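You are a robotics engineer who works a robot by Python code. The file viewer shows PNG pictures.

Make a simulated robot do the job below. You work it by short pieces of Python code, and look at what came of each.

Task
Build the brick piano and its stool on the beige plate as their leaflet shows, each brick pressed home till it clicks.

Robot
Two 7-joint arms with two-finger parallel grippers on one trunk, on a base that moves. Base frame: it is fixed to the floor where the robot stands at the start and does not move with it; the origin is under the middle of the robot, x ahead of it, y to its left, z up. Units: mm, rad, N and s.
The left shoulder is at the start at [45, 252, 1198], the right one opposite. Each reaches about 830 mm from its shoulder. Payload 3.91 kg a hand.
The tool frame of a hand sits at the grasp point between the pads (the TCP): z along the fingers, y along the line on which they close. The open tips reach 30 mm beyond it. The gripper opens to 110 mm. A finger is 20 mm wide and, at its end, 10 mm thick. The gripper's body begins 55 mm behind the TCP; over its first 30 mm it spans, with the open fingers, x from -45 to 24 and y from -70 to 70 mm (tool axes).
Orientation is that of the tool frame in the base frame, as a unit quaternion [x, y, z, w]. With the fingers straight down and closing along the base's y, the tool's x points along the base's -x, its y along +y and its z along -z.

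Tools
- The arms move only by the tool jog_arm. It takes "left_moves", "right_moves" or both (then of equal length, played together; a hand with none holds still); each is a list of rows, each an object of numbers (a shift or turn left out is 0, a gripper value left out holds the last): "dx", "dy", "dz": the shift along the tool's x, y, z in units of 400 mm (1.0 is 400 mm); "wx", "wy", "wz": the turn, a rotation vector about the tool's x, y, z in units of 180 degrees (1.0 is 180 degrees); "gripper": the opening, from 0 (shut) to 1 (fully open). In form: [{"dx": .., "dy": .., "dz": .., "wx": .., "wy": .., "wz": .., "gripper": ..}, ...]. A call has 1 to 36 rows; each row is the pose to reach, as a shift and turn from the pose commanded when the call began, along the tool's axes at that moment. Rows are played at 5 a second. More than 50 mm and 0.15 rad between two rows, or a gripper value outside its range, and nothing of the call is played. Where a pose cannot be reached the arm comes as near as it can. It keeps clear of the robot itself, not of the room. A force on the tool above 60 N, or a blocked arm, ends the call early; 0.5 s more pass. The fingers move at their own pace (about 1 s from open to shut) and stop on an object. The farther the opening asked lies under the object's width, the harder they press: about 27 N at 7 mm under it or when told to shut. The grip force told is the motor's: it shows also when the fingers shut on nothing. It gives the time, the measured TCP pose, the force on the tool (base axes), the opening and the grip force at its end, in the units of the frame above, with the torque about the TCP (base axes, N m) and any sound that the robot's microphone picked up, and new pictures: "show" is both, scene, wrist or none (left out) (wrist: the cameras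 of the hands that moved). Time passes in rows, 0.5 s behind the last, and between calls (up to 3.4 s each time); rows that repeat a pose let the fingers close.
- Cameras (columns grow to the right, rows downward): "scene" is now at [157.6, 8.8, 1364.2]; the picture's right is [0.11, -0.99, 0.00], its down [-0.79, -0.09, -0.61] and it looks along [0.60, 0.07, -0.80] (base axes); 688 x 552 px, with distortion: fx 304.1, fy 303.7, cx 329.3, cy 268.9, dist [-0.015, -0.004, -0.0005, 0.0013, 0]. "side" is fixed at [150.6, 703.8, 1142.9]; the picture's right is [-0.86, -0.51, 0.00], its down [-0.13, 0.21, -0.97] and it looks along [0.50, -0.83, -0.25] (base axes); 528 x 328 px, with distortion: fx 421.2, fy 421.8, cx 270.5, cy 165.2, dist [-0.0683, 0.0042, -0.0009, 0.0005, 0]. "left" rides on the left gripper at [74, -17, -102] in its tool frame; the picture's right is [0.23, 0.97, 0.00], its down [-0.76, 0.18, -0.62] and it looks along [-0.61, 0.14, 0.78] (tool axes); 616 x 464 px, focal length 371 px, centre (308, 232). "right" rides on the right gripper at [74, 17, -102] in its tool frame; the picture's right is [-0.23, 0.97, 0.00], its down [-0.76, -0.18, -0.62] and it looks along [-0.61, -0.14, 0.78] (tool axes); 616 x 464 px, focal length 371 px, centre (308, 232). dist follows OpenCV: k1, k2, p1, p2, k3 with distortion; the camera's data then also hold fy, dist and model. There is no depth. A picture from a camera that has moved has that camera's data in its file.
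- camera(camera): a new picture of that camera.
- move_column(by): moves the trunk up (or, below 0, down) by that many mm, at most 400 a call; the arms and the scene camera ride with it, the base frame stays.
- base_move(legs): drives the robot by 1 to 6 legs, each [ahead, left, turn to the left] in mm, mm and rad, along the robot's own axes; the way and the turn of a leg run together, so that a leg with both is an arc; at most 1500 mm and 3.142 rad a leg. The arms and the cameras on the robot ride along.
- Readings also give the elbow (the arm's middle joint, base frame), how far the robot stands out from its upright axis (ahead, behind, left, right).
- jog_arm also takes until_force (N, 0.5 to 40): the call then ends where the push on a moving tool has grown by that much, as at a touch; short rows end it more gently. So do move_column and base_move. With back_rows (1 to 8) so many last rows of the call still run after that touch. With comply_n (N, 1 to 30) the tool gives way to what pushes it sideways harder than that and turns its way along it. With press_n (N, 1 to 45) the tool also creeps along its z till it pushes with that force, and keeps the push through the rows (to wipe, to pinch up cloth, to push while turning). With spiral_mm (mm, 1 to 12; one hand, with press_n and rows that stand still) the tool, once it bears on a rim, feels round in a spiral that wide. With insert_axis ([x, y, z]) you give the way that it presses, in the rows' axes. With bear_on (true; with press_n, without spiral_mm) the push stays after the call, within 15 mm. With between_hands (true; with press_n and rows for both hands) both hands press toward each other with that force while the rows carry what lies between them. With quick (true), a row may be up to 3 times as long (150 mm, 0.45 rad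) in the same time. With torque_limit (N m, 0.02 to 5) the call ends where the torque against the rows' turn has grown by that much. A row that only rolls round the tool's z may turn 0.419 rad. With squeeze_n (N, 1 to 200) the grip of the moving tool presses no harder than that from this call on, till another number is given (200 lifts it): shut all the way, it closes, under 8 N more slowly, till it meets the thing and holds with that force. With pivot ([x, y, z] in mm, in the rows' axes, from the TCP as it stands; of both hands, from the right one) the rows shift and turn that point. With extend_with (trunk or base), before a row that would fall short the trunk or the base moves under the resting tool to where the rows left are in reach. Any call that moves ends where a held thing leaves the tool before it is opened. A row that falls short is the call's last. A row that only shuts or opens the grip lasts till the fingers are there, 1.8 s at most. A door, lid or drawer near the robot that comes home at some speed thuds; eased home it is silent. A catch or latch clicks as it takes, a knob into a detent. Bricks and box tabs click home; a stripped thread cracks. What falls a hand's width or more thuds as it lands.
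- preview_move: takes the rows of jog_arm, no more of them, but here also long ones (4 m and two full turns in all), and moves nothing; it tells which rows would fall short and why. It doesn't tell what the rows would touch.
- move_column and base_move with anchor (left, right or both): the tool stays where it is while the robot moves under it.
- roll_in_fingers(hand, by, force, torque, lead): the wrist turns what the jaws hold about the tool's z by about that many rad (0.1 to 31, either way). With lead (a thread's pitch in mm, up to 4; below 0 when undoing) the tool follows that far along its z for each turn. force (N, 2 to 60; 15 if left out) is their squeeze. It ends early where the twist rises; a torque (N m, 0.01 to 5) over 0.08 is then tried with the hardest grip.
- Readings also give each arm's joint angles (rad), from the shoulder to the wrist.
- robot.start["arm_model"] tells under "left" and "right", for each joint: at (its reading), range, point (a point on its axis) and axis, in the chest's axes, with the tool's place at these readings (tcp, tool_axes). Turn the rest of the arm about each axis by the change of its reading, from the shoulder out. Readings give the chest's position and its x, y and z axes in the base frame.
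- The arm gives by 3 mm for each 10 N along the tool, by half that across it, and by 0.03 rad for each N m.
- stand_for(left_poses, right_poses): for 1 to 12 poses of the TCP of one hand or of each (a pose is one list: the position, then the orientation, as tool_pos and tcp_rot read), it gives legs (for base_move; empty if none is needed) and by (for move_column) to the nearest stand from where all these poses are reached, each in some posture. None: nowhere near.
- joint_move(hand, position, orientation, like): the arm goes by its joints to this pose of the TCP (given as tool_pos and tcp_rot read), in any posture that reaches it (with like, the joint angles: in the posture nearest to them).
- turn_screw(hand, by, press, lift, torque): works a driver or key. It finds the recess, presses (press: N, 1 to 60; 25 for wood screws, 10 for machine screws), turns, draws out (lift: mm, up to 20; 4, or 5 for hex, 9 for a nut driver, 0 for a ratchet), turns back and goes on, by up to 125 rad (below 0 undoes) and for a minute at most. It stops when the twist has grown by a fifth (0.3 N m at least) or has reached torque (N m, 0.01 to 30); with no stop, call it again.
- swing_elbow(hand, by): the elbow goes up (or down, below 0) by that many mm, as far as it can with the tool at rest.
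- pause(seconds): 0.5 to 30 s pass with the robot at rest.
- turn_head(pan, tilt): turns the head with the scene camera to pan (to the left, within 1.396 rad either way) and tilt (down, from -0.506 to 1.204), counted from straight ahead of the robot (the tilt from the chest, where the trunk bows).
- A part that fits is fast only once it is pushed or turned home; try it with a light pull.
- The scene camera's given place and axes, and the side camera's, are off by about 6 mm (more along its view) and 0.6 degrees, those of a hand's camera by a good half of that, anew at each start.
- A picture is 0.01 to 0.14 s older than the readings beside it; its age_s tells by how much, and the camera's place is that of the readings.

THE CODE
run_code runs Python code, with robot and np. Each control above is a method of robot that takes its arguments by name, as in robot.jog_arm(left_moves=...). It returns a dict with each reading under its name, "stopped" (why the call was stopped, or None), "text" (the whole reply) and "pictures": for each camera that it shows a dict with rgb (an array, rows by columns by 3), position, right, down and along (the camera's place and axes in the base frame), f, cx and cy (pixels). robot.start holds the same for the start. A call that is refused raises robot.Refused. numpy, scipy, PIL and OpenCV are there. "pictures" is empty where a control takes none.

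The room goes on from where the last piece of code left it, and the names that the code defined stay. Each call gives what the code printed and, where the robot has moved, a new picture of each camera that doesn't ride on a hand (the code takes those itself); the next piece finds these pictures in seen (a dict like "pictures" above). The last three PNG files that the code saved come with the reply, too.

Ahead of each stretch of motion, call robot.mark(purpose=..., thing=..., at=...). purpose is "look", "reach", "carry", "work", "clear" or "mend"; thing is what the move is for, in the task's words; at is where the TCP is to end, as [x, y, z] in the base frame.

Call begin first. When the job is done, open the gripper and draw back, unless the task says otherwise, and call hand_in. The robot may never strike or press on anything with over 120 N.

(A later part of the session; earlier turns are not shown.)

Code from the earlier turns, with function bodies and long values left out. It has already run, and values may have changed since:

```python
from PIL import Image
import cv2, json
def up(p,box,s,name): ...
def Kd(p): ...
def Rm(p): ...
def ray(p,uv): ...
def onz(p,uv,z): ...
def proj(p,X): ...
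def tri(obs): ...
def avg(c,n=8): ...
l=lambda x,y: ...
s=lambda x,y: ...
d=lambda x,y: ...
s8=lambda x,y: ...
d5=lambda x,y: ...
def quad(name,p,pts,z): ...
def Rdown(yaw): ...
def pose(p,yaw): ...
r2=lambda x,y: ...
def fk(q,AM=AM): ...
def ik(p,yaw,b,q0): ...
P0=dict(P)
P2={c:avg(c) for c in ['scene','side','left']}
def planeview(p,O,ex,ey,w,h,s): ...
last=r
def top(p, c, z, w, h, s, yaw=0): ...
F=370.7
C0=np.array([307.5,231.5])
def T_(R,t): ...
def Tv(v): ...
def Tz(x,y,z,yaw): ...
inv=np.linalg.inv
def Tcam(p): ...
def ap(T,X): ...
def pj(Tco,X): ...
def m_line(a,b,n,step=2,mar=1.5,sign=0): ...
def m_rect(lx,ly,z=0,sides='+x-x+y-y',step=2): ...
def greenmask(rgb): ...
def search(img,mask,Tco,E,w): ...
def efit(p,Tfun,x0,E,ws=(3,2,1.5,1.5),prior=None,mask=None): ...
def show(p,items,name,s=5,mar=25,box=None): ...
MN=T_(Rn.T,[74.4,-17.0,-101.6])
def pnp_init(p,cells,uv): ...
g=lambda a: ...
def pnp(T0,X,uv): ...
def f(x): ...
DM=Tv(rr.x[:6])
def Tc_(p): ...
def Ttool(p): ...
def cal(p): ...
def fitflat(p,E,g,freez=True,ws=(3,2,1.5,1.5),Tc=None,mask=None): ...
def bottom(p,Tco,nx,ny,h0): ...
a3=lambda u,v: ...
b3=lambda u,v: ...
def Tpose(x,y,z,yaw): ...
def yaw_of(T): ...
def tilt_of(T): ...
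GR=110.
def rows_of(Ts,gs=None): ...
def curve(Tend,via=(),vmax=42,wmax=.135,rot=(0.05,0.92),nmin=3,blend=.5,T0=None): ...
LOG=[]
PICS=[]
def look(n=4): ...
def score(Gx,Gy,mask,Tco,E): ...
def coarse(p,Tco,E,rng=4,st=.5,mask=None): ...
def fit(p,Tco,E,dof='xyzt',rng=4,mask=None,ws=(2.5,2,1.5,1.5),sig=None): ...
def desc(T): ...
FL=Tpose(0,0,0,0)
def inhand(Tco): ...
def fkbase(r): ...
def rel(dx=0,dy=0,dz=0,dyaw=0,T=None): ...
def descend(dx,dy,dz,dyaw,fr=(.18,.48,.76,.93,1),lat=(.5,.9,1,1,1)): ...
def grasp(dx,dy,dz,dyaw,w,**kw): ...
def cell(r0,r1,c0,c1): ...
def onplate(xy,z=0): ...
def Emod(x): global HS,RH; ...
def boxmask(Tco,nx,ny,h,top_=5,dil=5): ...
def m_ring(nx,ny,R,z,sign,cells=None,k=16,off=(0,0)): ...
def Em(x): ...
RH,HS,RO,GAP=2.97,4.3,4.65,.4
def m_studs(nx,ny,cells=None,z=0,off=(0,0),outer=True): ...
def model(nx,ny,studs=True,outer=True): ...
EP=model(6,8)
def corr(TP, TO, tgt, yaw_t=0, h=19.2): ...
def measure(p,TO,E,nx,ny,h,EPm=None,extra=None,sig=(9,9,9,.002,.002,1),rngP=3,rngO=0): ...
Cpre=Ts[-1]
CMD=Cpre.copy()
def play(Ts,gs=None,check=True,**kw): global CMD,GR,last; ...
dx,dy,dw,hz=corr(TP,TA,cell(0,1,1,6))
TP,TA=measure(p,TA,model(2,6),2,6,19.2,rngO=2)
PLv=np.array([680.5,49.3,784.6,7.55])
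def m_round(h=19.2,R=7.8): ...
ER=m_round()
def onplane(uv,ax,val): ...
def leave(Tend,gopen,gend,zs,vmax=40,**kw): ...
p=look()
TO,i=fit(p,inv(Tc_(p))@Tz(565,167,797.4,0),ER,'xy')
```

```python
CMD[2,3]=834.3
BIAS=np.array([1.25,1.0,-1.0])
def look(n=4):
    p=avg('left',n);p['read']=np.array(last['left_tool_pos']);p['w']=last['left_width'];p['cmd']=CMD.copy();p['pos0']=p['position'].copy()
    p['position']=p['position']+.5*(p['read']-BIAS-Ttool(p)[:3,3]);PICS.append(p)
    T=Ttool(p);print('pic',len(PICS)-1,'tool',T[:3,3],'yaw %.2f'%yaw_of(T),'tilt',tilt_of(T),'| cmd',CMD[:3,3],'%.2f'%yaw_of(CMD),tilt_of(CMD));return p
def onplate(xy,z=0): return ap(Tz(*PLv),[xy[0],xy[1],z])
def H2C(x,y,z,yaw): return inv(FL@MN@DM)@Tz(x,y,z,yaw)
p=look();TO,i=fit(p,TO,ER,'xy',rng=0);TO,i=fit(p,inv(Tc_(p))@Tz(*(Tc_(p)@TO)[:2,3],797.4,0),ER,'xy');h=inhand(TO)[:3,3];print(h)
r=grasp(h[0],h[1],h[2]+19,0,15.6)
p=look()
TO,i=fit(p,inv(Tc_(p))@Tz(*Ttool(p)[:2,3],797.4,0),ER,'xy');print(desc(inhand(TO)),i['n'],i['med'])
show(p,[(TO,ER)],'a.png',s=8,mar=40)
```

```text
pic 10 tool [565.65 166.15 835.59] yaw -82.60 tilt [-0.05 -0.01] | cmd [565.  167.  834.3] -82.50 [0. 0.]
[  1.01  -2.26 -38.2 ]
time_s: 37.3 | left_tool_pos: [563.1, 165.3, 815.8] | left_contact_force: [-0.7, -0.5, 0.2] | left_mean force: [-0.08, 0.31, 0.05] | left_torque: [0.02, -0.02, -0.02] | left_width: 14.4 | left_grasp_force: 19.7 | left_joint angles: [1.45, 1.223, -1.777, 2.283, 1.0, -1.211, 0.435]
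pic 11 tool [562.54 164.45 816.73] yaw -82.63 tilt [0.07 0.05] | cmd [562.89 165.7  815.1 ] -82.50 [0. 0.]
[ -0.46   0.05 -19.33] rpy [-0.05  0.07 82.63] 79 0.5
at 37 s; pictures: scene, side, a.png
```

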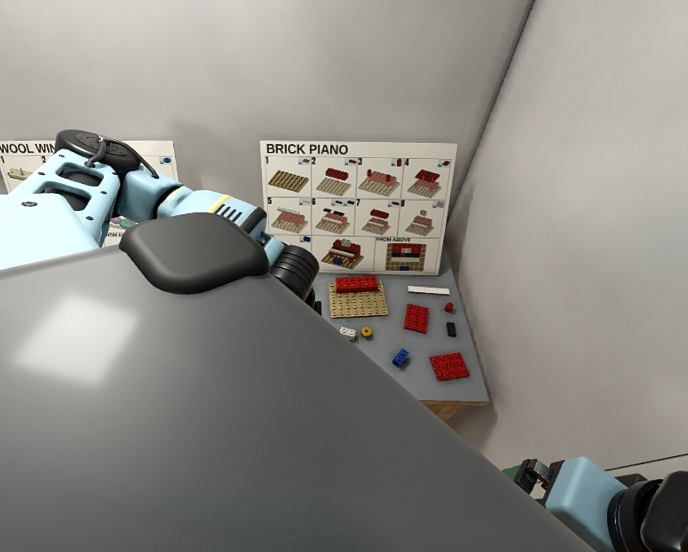

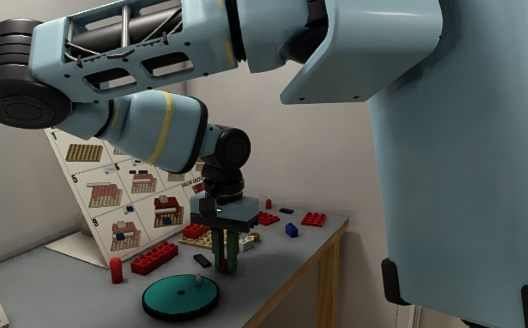

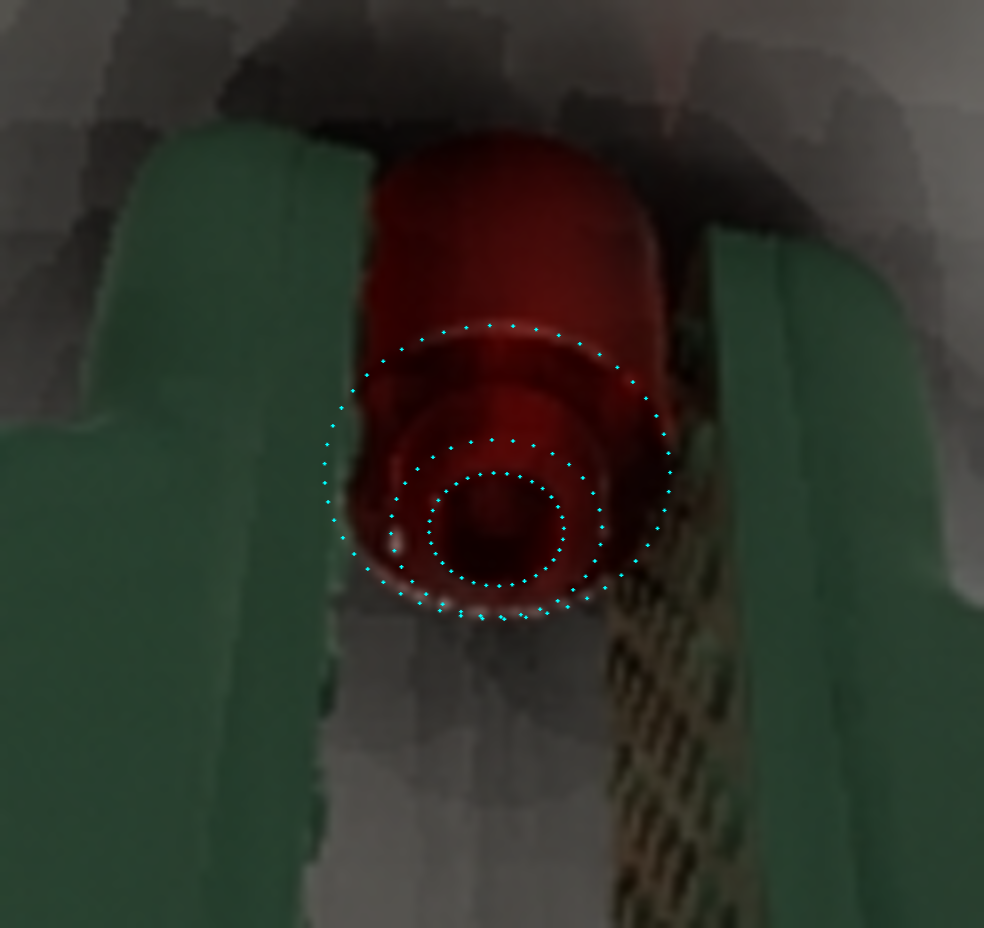

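```python
BUILT=[dict(n='plate',c=np.zeros(2),nx=6,ny=8,z=0,h=6.4,studs=True),dict(n='A',c=cell(0,1,1,6),nx=2,ny=6,z=19.2,h=19.2,studs=True)]
def scene_model(TP,only=None):
    o=inv(TP)[:3,3];out=[]
    for b in BUILT:
        if only and b['n'] not in only: continue
        if b.get('round'): E=m_round()
        else: E=model(b['nx'],b['ny'],b['studs'])
        E=E.copy();E[:,:3]+=[b['c'][0],b['c'][1],b['z']];keep=np.ones(len(E),bool)
        for c in BUILT:
            if c is b or c['n']=='plate': continue
            lo_=np.r_[c['c']-[c['nx']*8+.6,c['ny']*8+.6],c['z']-c['h']-.1];hi_=np.r_[c['c']+[c['nx']*8+.6,c['ny']*8+.6],c['z']+(HS-.3 if c['studs'] else .3)]
            dv=o-E[:,:3];t1=(lo_-E[:,:3])/dv;t2=(hi_-E[:,:3])/dv
            tn=np.minimum(t1,t2).max(1);tf=np.maximum(t1,t2).min(1);keep&=~((tf>np.maximum(tn,0)))
        out.append(E[keep])
    return np.vstack(out)
def fitplate(p,mk=None,rng=3.5,only=None):
    global PLv
    if mk is None: mk=greenmask(p['rgb'])
    TP0=inv(Tc_(p))@Tz(*PLv);E=scene_model(TP0,only)
    TP,i=fit(p,TP0,E,'xyzabt',mask=mk,rng=rng,sig=[9,9,9,.002,.002,1]);W=Tc_(p)@TP;print('plate',desc(W),i['n'],i['med'])
    if i['n']>200 and i['med']<.35: PLv=np.array([W[0,3],W[1,3],784.6,np.degrees(np.arctan2(W[1,0],W[0,0]))])
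    return TP,E
def carry(xy,zunder,h,yaw,TO,zs,vmax=38,**kw):
    hh=inhand(TO)[:3,3];tg=onplate(xy,zunder+h)
    Tend=rel(-hh[0],-hh[1],-hh[2]-1.3,0,Tpose(tg[0],tg[1],tg[2],yaw))
    a=CMD[:3,3].copy();a[2]=zs;b=Tend[:3,3].copy();b[2]=zs
    return play(curve(Tend,via=[a,b],vmax=vmax,rot=(.1,.88),**kw))
tgt=cell(3,3,1,1);tg=onplate(tgt)
robot.mark(purpose="carry",thing="red round brick",at=[tg[0],tg[1],823])
r=carry(tgt,7.5,19.2,PLv[3]-90,TO,858)
p=look()
TP,E=fitplate(p,greenmask(p['rgb'])|boxmask(TO,1,1,19.2))
def m_roundb():
    B=m_ring(1,1,7.8,-19.2,0,k=48);return B
def round_model(TO):
    c=inv(TO)[:2,3];c/=np.linalg.norm(c);B=m_roundb();return np.vstack([ER,B[B[:,6:8]@c>.35]])
TO,i=fit(p,TO,round_model(TO),'xyz',rng=0,sig=[9,9,.3]);print(desc(inhand(TO)),i['n'],i['med'])
dx,dy,dw,hz=corr(TP,TO,tgt)
show(p,[(TO,round_model(TO)),(TP,E)],'a.png',box=[100,0,516,320])
```

```text
time_s: 39.3 | left_tool_pos: [668.8, 88.2, 830.7] | left_contact_force: [1.1, -0.3, 0.2] | left_torque: [0.01, 0.01, 0.0] | left_width: 14.4 | left_grasp_force: 20.2 | left_joint angles: [1.592, 1.028, -1.709, 1.876, 1.271, -1.232, 0.166]
pic 12 tool [668.05  86.65 831.54] yaw -82.63 tilt [ 0.03 -0.05] | cmd [667.33  87.44 829.33] -82.45 [0. 0.]
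plate [678.64  48.43 784.99] rpy [-0.03  0.08  7.97] 928 0.18
[ -0.41   0.07 -19.42] rpy [-0.05  0.07 82.63] 87 0.38
underside [-5.12 39.67  7.94] err [ 2.88 -0.33] dyaw 7.97
at 39 s; pictures: scene, side, a.png
```

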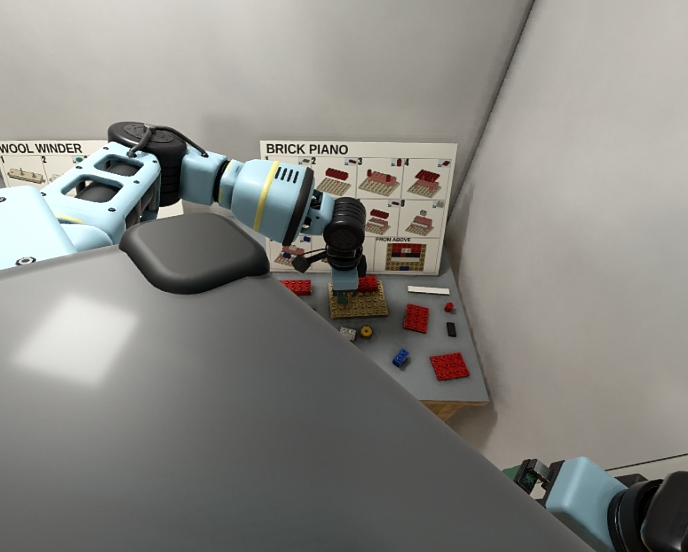

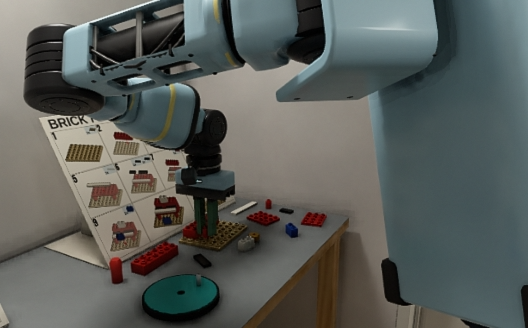

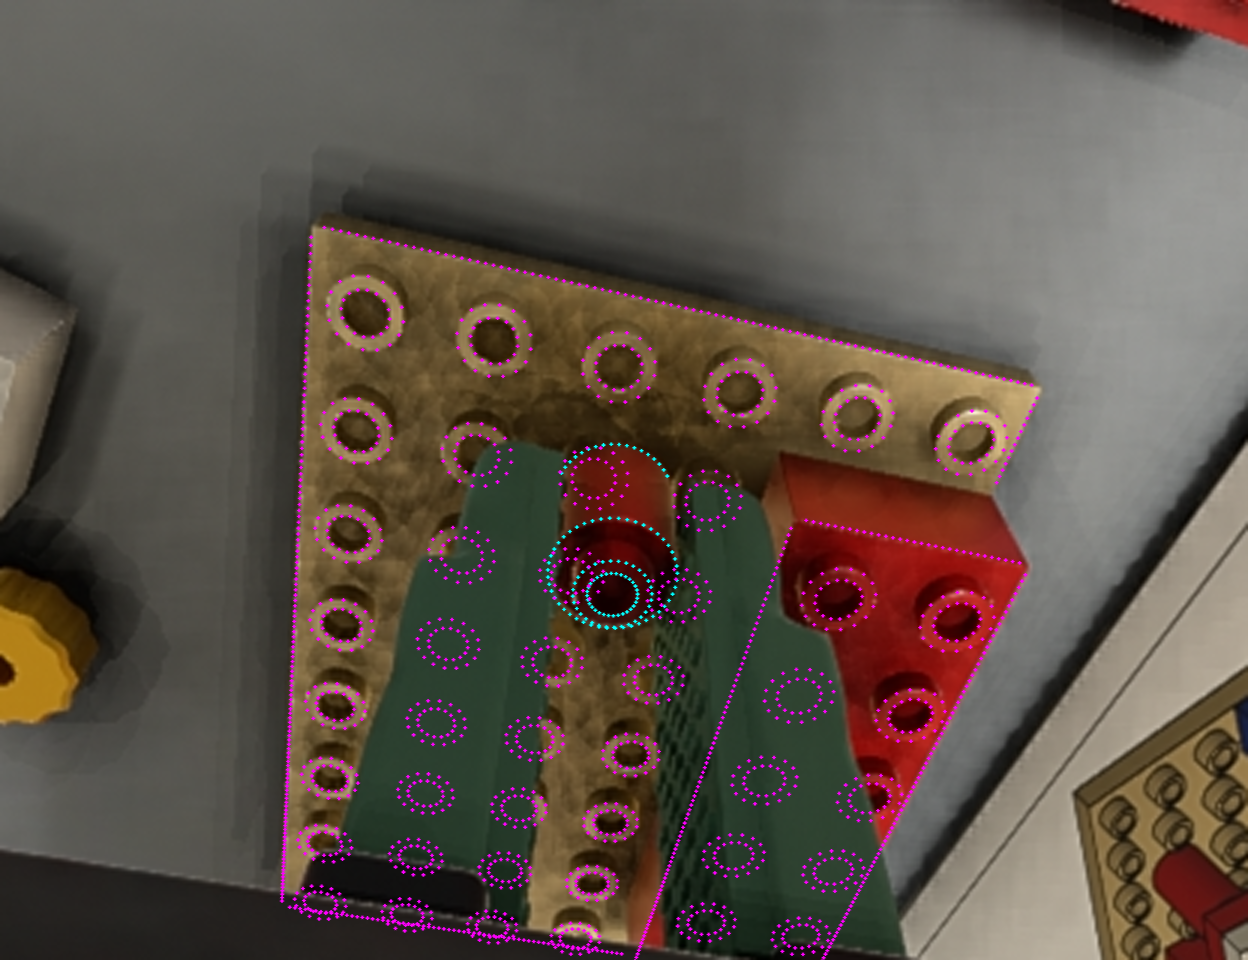

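```python
def setdown(dx,dy,dw,dz): return play(descend(dx,dy,-dz,dw,(.12,.35,.7,1),(.6,1,1,1)))
robot.mark(purpose="work",thing="red round brick",at=[665.5,87.5,823])
r=setdown(dx,dy,0,hz-2.6)
p=look()
TP,E=fitplate(p,greenmask(p['rgb'])|boxmask(TO,1,1,19.2))
TO,i=fit(p,TO,round_model(TO),'xyz',rng=0,sig=[9,9,.3]);print(desc(inhand(TO)),i['n'],i['med'])
dx,dy,dw,hz=corr(TP,TO,tgt)
show(p,[(TO,round_model(TO)),(TP,E)],'a.png',box=[180,60,450,260])
```

```text
time_s: 40.3 | left_tool_pos: [665.8, 86.1, 827.0] | left_contact_force: [-0.2, 0.3, 3.8] | left_torque: [0.04, -0.01, -0.01] | left_width: 14.4 | left_grasp_force: 19.8 | left_joint angles: [1.583, 1.023, -1.712, 1.88, 1.258, -1.227, 0.178]
pic 13 tool [664.39  84.4  827.96] yaw -82.64 tilt [ 0.13 -0.05] | cmd [664.49  87.36 823.99] -82.45 [0. 0.]
plate [678.72  46.7  785.26] rpy [-0.03  0.05  7.95] 920 0.17
[ -0.29   0.11 -19.58] rpy [-0.05  0.07 82.63] 92 0.41
underside [-8.82 39.54  3.94] err [-0.82 -0.46] dyaw 7.96
at 40 s; pictures: scene, side, a.png
```

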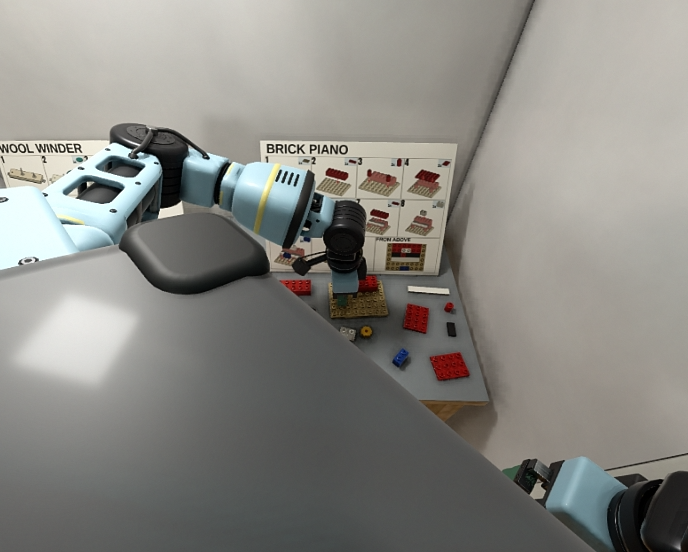

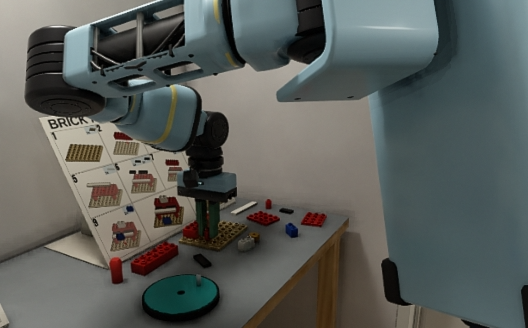

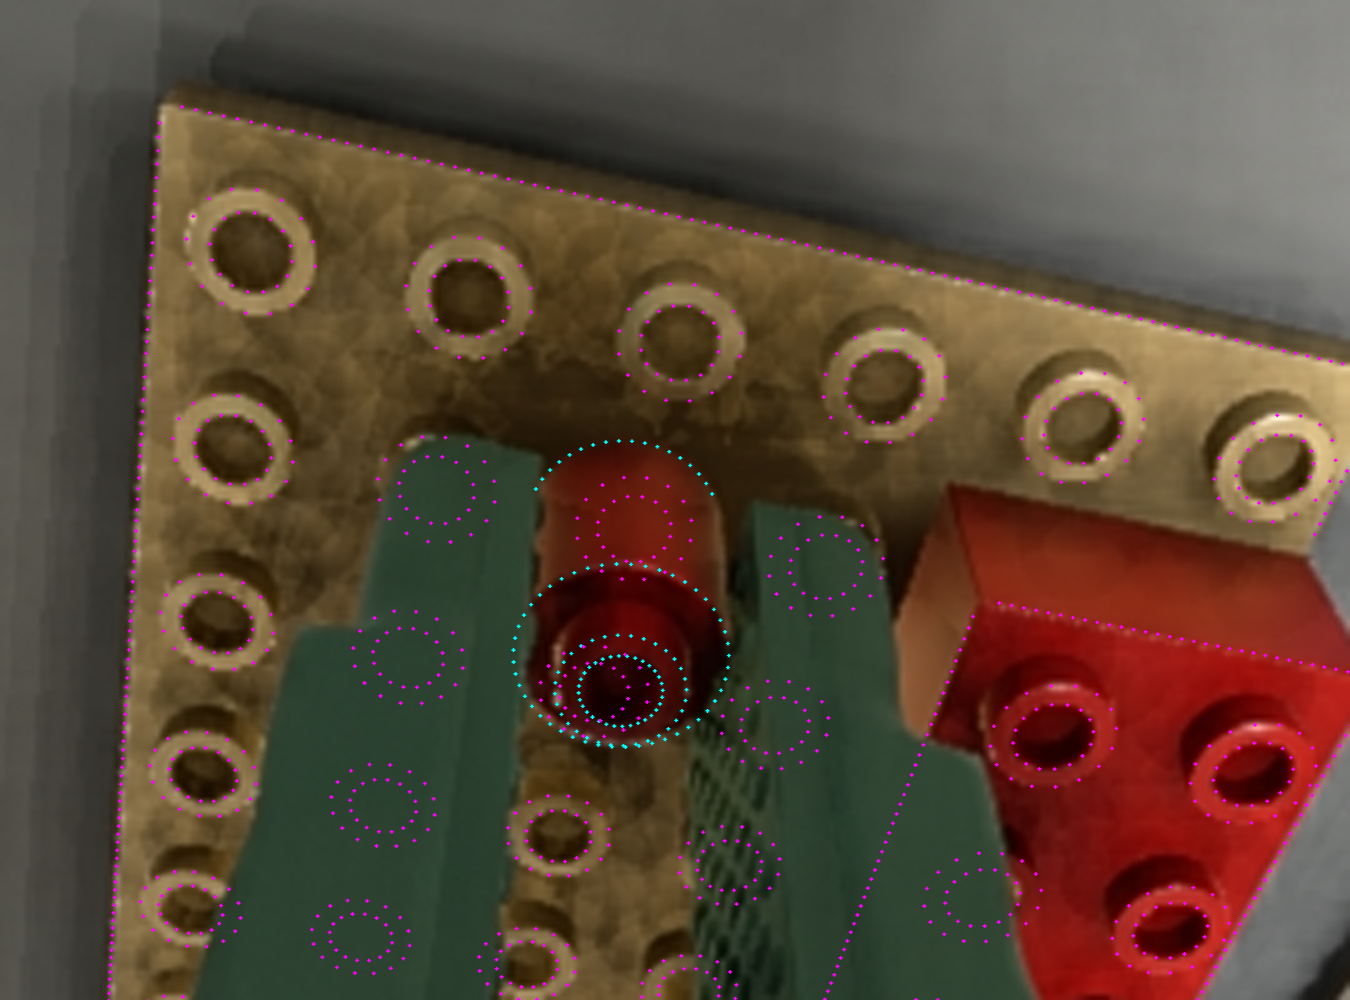

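```python
def mround(p):
    global TO
    TP,E=fitplate(p,greenmask(p['rgb'])|boxmask(TO,1,1,19.2))
    TO,i=fit(p,TO,round_model(TO),'xyz',rng=0,sig=[9,9,.3]);print(desc(inhand(TO)),i['n'],i['med'])
    TO=H2C(*inhand(TO)[:3,3],yaw_h(TP))
    return TP,E,corr(TP,TO,tgt)
def yaw_h(T): H=inhand(T);return np.degrees(np.arctan2(H[1,0],H[0,0]))
r=play([rel(dx*.75,dy*.75,0)])
p=look();TP,E,(dx,dy,dw,hz)=mround(p)
```

```text
time_s: 40.6 | left_tool_pos: [665.8, 86.1, 827.0] | left_contact_force: [-1.2, 1.4, 5.6] | left_torque: [0.08, 0.02, 0.02] | left_width: 14.4 | left_grasp_force: 20.4 | left_joint angles: [1.583, 1.023, -1.712, 1.88, 1.258, -1.229, 0.178]
pic 14 tool [664.42  84.37 827.96] yaw -82.63 tilt [ 0.16 -0.03] | cmd [665.08  87.78 823.99] -82.45 [0. 0.]
plate [678.78  46.7  785.28] rpy [-0.06  0.04  7.96] 916 0.17
[ -0.21   0.1  -19.7 ] rpy [-0.05  0.07 82.63] 95 0.42
underside [-8.8  39.47  3.81] err [-0.8  -0.53] dyaw 0.00
at 41 s; pictures: scene, side
```

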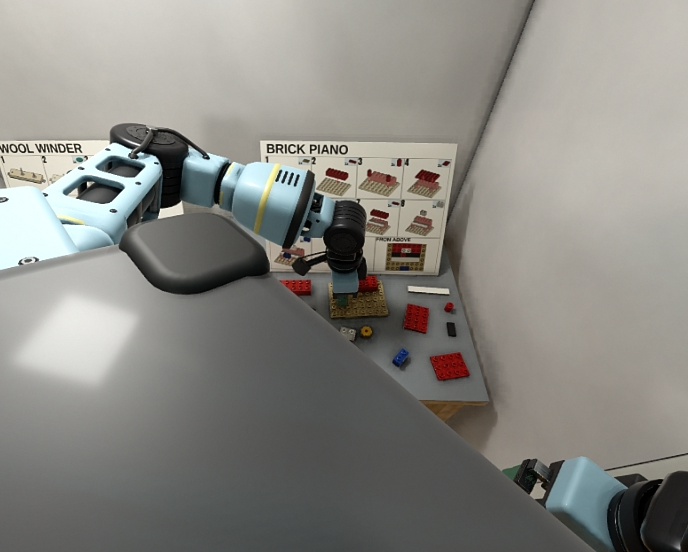

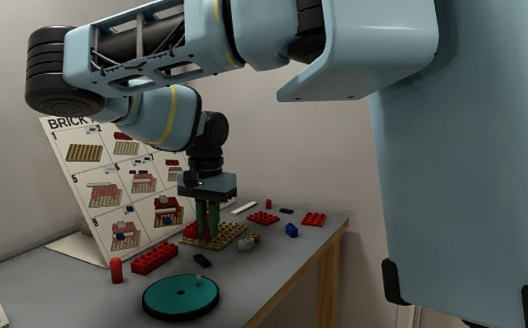

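```python
r=play([rel(0,0.1,2.4),rel(0,0.1,2.4),rel(0,0.1,1.2),rel(0,0.1,0)])
TO=H2C(-.45,.08,-19.35,90)
p=look();TP,E,(dx,dy,dw,hz)=mround(p)
```

```text
time_s: 41.6 | left_tool_pos: [665.8, 85.9, 827.0] | left_contact_force: [-0.2, 1.1, 6.0] | left_torque: [0.06, -0.02, 0.02] | left_width: 14.4 | left_grasp_force: 19.7 | left_joint angles: [1.581, 1.021, -1.71, 1.88, 1.258, -1.229, 0.178]
pic 15 tool [664.36  84.21 827.96] yaw -82.61 tilt [ 0.14 -0.04] | cmd [665.18  87.8  823.99] -82.45 [0. 0.]
plate [678.76  46.64 785.24] rpy [-0.04  0.07  7.94] 908 0.18
[ -0.26   0.1  -19.6 ] rpy [ 0.  0. 90.] 96 0.43
underside [-8.89 39.42  3.93] err [-0.89 -0.58] dyaw -0.00
at 42 s; pictures: scene, side
```

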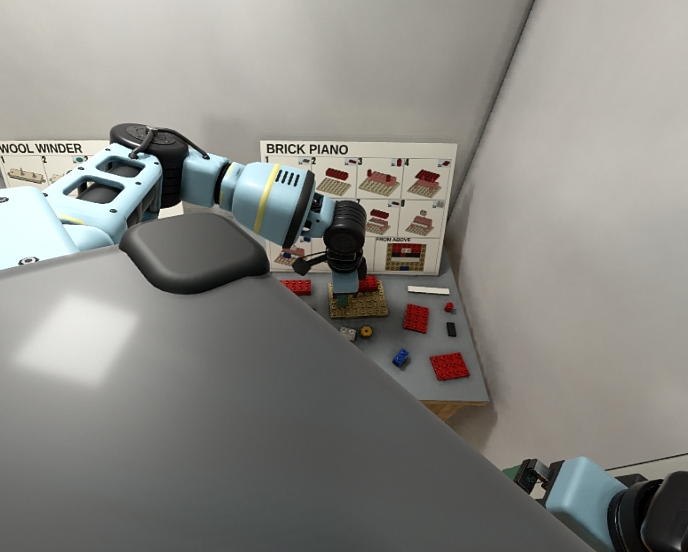

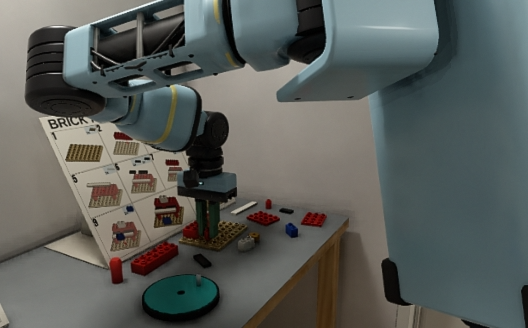

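```python
def press(F_,dx=0,dy=0,n=5):
    global CMD
    r=play([rel(dx,dy,0)]*n,press_n=F_);CMD[2,3]=r['left_tool_pos'][2]-.36*r['left_contact_force'][2]-1.5;return r
r=press(18,-1.2,1.0)
TO=H2C(-.45,.08,-19.35,90)
p=look();TP,E,(dx,dy,dw,hz)=mround(p)
show(p,[(TO,round_model(TO)),(TP,E)],'a.png',box=[180,60,450,260])
```

```text
time_s: 42.8 | left_tool_pos: [665.8, 85.8, 826.9] | left_contact_force: [-3.4, 1.7, 17.9] | left_mean force: [-3.17, 1.69, 17.92] | left_torque: [0.18, 0.07, 0.02] | left_width: 14.4 | left_grasp_force: 20.1 | left_joint angles: [1.58, 1.021, -1.707, 1.876, 1.258, -1.227, 0.175]
pic 16 tool [664.39  84.1  827.83] yaw -82.61 tilt [ 0.17 -0.06] | cmd [666.01  89.12 818.96] -82.45 [0. 0.]
plate [678.83  46.61 785.22] rpy [-0.05  0.08  7.93] 912 0.17
[ -0.31   0.08 -19.47] rpy [ 0.  0. 90.] 95 0.28
underside [-8.93 39.38  3.96] err [-0.93 -0.62] dyaw -0.00
at 43 s; pictures: scene, side, a.png
```

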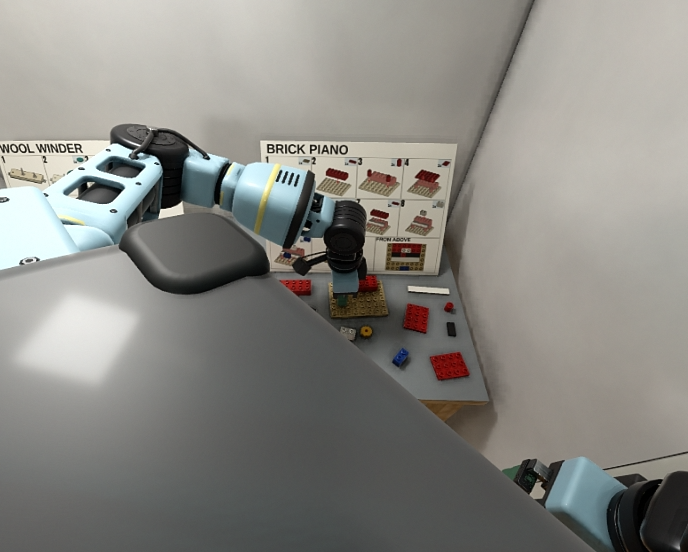

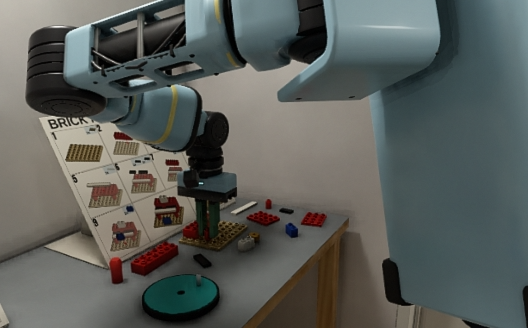

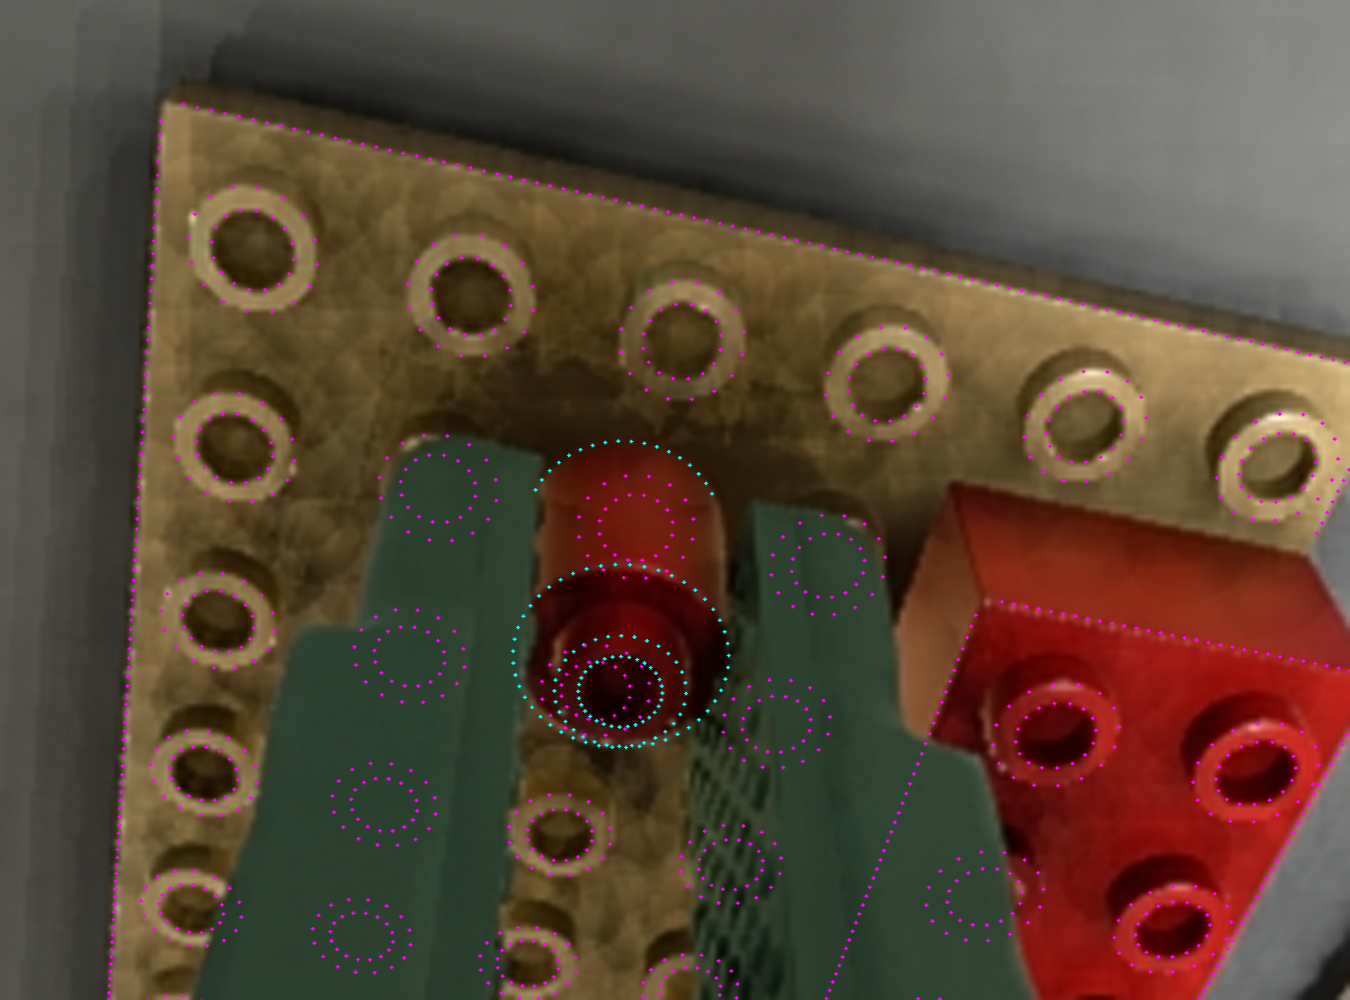

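```python
def platecam(p,TP):
    T=inv(TP);q=dict(p);q.update(position=T[:3,3],right=T[:3,0],down=T[:3,1],along=T[:3,2],cx=C0[0],cy=C0[1]);return q
keep=PLv.copy();V=[]
for k in (12,13,16):
    q=PICS[k];PLv=np.array([678.7,47.5,784.6,7.95]);T,_=fitplate(q,greenmask(q['rgb'])|boxmask(TO,1,1,19.2));V.append(top(platecam(q,T),[-95,-10],6,70,60,6))
    print(k,'tool on plate',(inv(T)@inv(MN@DM))[:3,3], q['read'],q['pos0'])
PLv=keep
Image.fromarray(np.hstack(V)).save('a.png')
import re
for t in LOG:
    g=lambda n:json.loads(re.search(n+r': (\[.*\])',t).group(1))
    x,R,_=fk(np.array(g('left_joint angles')));Rc=np.array(g('chest axes')).T
    print(g('left_tool_pos'),(Rc@x+g('chest position')).round(1),g('chest position'),g('robot x, y, heading'),g('chest axes')[0])
```

```text
plate [678.64  48.43 784.99] rpy [-0.03  0.08  7.97] 929 0.18
12 tool on plate [-5.24 39.3  46.56] [668.8  88.2 830.7] [642.1 157.8 932.9]
plate [678.72  46.7  785.26] rpy [-0.03  0.05  7.95] 920 0.17
13 tool on plate [-9.02 39.29 42.72] [665.8  86.1 827. ] [637.6 155.4 929.4]
plate [678.83  46.61 785.22] rpy [-0.05  0.08  7.93] 912 0.17
16 tool on plate [-9.18 39.09 42.63] [665.8  85.8 826.9] [637.5 155.1 929.2]
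[534.4, 92.0, 851.4] [534.   92.4 851.6] [159.5, 106.2, 1207.1] [138.6, 121.2, -0.701] [0.7231, -0.604, -0.3352]
[533.7, 89.3, 816.6] [533.7  89.9 815.9] [159.7, 106.4, 1205.1] [138.6, 121.2, -0.701] [0.7223, -0.6034, -0.3378]
[712.7, 53.2, 832.5] [712.7  54.3 832.9] [159.8, 106.4, 1205.0] [138.7, 121.2, -0.701] [0.7223, -0.6034, -0.3381]
[709.3, 55.5, 829.8] [709.5  53.9 829.8] [159.8, 106.4, 1205.0] [138.7, 121.2, -0.701] [0.7223, -0.6034, -0.3381]
[709.9, 51.5, 826.3] [709.6  52.1 826.5] [159.6, 106.3, 1204.9] [138.7, 121.2, -0.701] [0.7222, -0.6033, -0.3383]
[709.9, 54.1, 826.9] [709.8  54.1 826.5] [159.8, 106.4, 1205.0] [138.7, 121.2, -0.701] [0.7222, -0.6034, -0.3381]
[712.8, 53.8, 825.4] [712.7  53.8 824.9] [159.2, 106.6, 1205.0] [138.7, 121.2, -0.701] [0.7224, -0.6035, -0.3375]
[713.6, 53.3, 822.7] [712.3  52.4 822. ] [156.6, 106.5, 1204.8] [138.7, 121.2, -0.701] [0.723, -0.6036, -0.3361]
[567.5, 167.9, 834.0] [565.8 168.2 835.4] [160.0, 106.9, 1205.3] [138.7, 121.2, -0.701] [0.7219, -0.6031, -0.3392]
[563.1, 165.3, 815.8] [562.8 165.4 816.4] [159.8, 107.0, 1205.3] [138.6, 121.2, -0.701] [0.722, -0.6032, -0.339]
[668.8, 88.2, 830.7] [669.6  88.8 830.8] [159.9, 107.0, 1205.2] [138.6, 121.2, -0.701] [0.7219, -0.6031, -0.3393]
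[665.8, 86.1, 827.0] [665.9  88.4 827. ] [159.6, 107.1, 1205.3] [138.6, 121.2, -0.701] [0.7221, -0.6031, -0.3389]
[665.8, 86.1, 827.0] [665.8  88.8 827. ] [159.5, 107.1, 1205.3] [138.6, 121.2, -0.701] [0.7221, -0.6031, -0.3389]
[665.8, 85.9, 827.0] [665.1  87.9 826.8] [159.5, 107.1, 1205.3] [138.6, 121.2, -0.701] [0.7221, -0.6031, -0.3388]
[665.8, 85.8, 826.9] [666.4  85.7 826.2] [158.9, 105.6, 1203.9] [138.6, 121.2, -0.701] [0.7224, -0.6032, -0.338]
at 43 s; pictures: a.png
```

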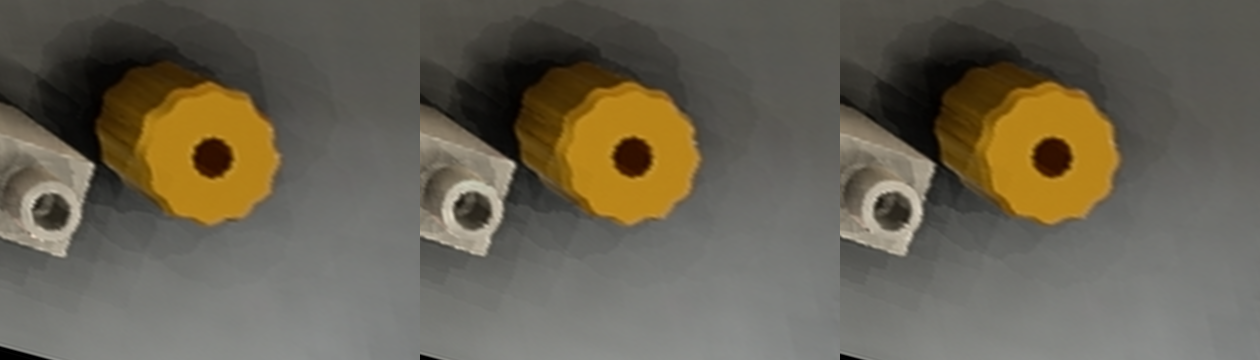

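```python
def fkpos(r):
    x,R,_=fk(np.array(r['left_joint angles']));Rc=np.array(r['chest axes']).T;return Rc@x+r['chest position']
FB=np.array([1.2,1.0,-.9])
def look(n=4):
    p=avg('left',n);p['read']=np.array(last['left_tool_pos']);p['w']=last['left_width'];p['cmd']=CMD.copy();p['pos0']=p['position'].copy();p['fk']=fkpos(last)
    t0=Ttool(p)[:3,3];p['position']=p['position']+.15*(p['read']-BIAS-t0)+.7*(p['fk']-FB-t0);PICS.append(p)
    T=Ttool(p);print('pic',len(PICS)-1,'tool',T[:3,3],'yaw %.2f'%yaw_of(T),'tilt',tilt_of(T),'| cmd',CMD[:3,3],'%.2f'%yaw_of(CMD),tilt_of(CMD));return p
r=press(3,0,0,4)
TO=H2C(-.45,.08,-19.35,90)
p=look();TP,E,(dx,dy,dw,hz)=mround(p)
```

```text
time_s: 44.0 | left_tool_pos: [666.1, 87.8, 826.0] | left_contact_force: [0.1, 0.0, 2.3] | left_mean force: [-0.82, 0.08, 3.77] | left_torque: [0.02, -0.01, -0.02] | left_width: 14.4 | left_grasp_force: 19.9 | left_joint angles: [1.578, 1.025, -1.707, 1.876, 1.258, -1.227, 0.173]
pic 17 tool [666.21  87.53 825.3 ] yaw -82.61 tilt [0.16 0.04] | cmd [666.01  89.12 823.67] -82.45 [0. 0.]
plate [679.74  49.75 783.51] rpy [0.02 0.   7.82] 910 0.18
[ -0.32   0.05 -19.44] rpy [ 0.  0. 90.] 96 0.42
underside [-8.1  39.62  3.14] err [-0.1  -0.38] dyaw -0.00
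at 44 s; pictures: scene, side
```

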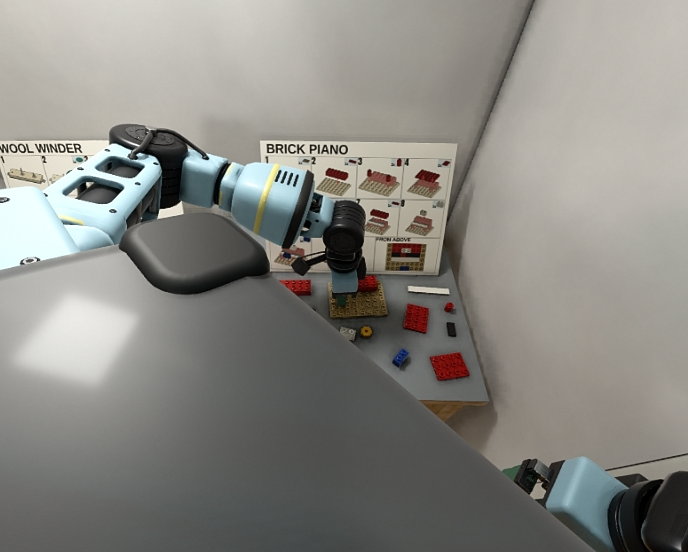

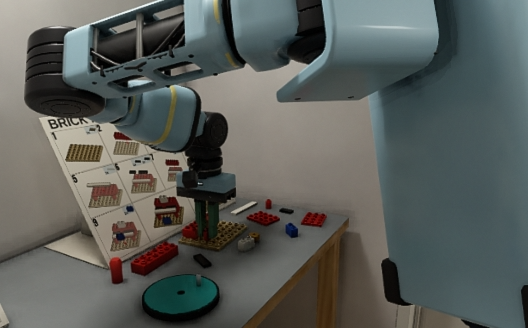

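```python
r=press(18,0,0,4)
p=look();TP,E,(dx,dy,dw,hz)=mround(p)
show(p,[(TO,round_model(TO)),(TP,E)],'a.png',box=[180,60,450,260])
# wall: triangulate the table's right edge and the wall's foot again
print(onz(cal(P2['left']),np.array([[243,113],[450,365],[640,590]])/2,778.4))
```

```text
time_s: 45.0 | left_tool_pos: [667.0, 88.7, 822.1] | left_contact_force: [-1.6, 4.3, 20.4] | left_mean force: [-0.73, 2.54, 12.0] | left_torque: [0.11, 0.05, -0.01] | left_width: 14.4 | left_grasp_force: 19.8 | left_joint angles: [1.567, 1.019, -1.705, 1.866, 1.253, -1.22, 0.171] | heard: click
pic 18 tool [666.68  86.97 822.55] yaw -82.58 tilt [ 0.12 -0.07] | cmd [666.01  89.12 813.26] -82.45 [0. 0.]
plate [680.07  49.11 784.19] rpy [-0.05  0.12  7.78] 879 0.17
[ -0.26   0.15 -19.54] rpy [ 0.    0.   90.43] 102 0.45
underside [-7.92 39.52 -0.37] err [ 0.08 -0.48] dyaw -0.00
[[ 472.28 -198.34  778.4 ]
 [ 619.2  -190.41  778.4 ]
 [ 829.96 -175.9   778.4 ]]
at 45 s; pictures: scene, side, a.png
```

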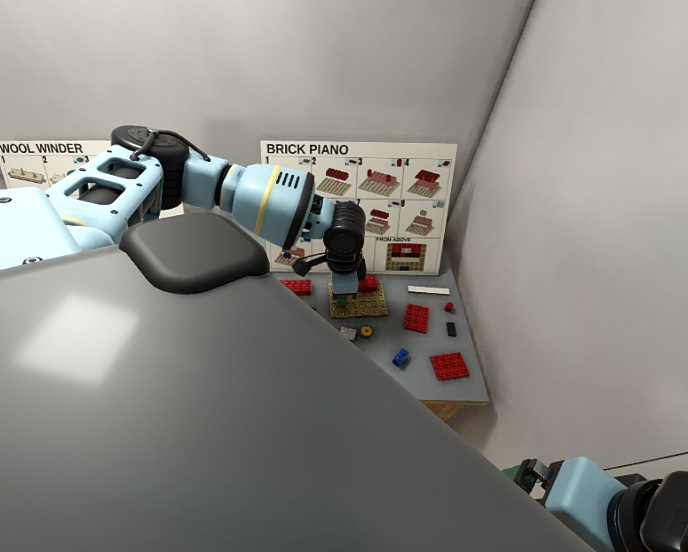

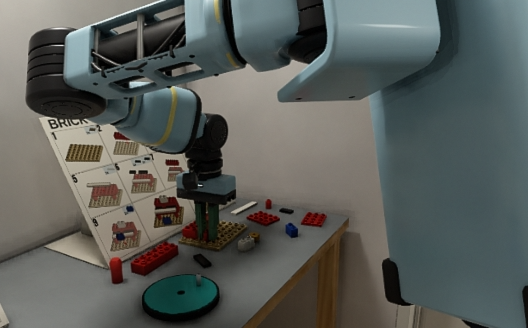

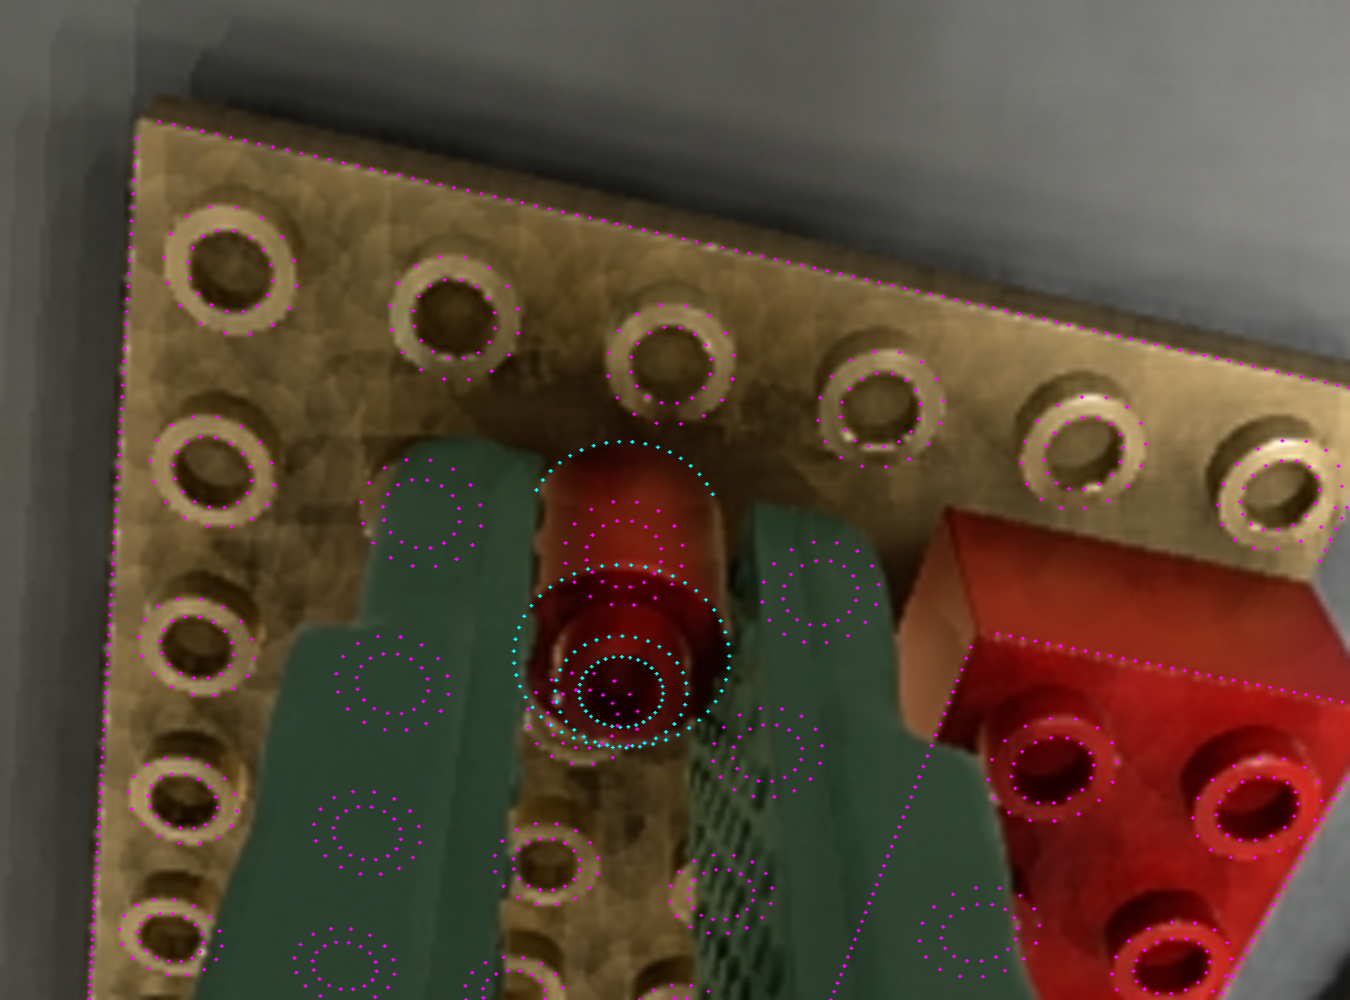

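```python
BUILT.append(dict(n='r1',c=cell(3,3,1,1),nx=1,ny=1,z=19.2,h=19.2,studs=True,round=True))
def leave(Tend,gopen,gend,zs,vmax=40,clear=18,thing='',nxt='',**kw):
    global CMD
    U=CMD.copy();U[2,3]+=.36*max(0,last['left_contact_force'][2])+.3
    a=U[:3,3].copy();a[2]=zs;b=Tend[:3,3].copy();b[2]=zs
    Ts=curve(Tend,via=[a,b],vmax=vmax,rot=(.14,.92),T0=U,**kw);n=len(Ts)
    z0=U[2,3];k0=next(k for k,T in enumerate(Ts) if T[2,3]>z0+clear)
    m=max(1,min(n-2-k0,int(abs(gend-gopen)//8)))
    gs=[gopen if k<=k0 else gopen+(gend-gopen)*min(1,(k-k0)/m) for k in range(n)]
    print(np.array([np.r_[T[:3,3],yaw_of(T),g] for T,g in zip(Ts,gs)]).round(0).tolist())
    return play([U,U]+Ts,[None,gopen]+gs)
robot.mark(purpose="reach",thing="second red round brick",at=[669,-152,817])
r=leave(Tpose(668.5,-152,843,-85),21,34,866)
p=look()
TO,i=fit(p,inv(Tc_(p))@Tz(668,-153,797.2,0),ER,'xy');print(desc(Tc_(p)@TO),i['n'],i['med'],'hand',desc(inhand(TO)))
show(p,[(TO,ER)],'a.png',box=[0,0,616,380])
```

```text
[[666.0, 89.0, 835.0, -82.0, 21.0], [666.0, 74.0, 858.0, -82.0, 21.0], [667.0, 39.0, 866.0, -83.0, 34.0], [667.0, 4.0, 866.0, -83.0, 34.0], [667.0, -32.0, 866.0, -84.0, 34.0], [668.0, -68.0, 866.0, -84.0, 34.0], [668.0, -103.0, 866.0, -85.0, 34.0], [668.0, -134.0, 863.0, -85.0, 34.0], [668.0, -151.0, 853.0, -85.0, 34.0], [668.0, -152.0, 843.0, -85.0, 34.0]]
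time_s: 48.0 | left_tool_pos: [669.0, -153.1, 844.6] | left_contact_force: [0.2, -0.5, -0.6] | left_torque: [-0.01, 0.03, 0.0] | left_width: 34.4 | left_grasp_force: 0.0 | left_joint angles: [1.641, 0.309, -1.611, 1.1, 1.393, -1.347, 0.03]
pic 19 tool [ 668.06 -153.67  845.83] yaw -84.95 tilt [-0.29  0.02] | cmd [ 668.5 -152.   843. ] -85.00 [0. 0.]
[ 667.76 -156.41  797.2 ] rpy [-0.  0. -0.] 100 0.33 hand [  2.74  -0.29 -48.63] rpy [-0.02 -0.29 84.95]
at 48 s; pictures: scene, side, a.png
```

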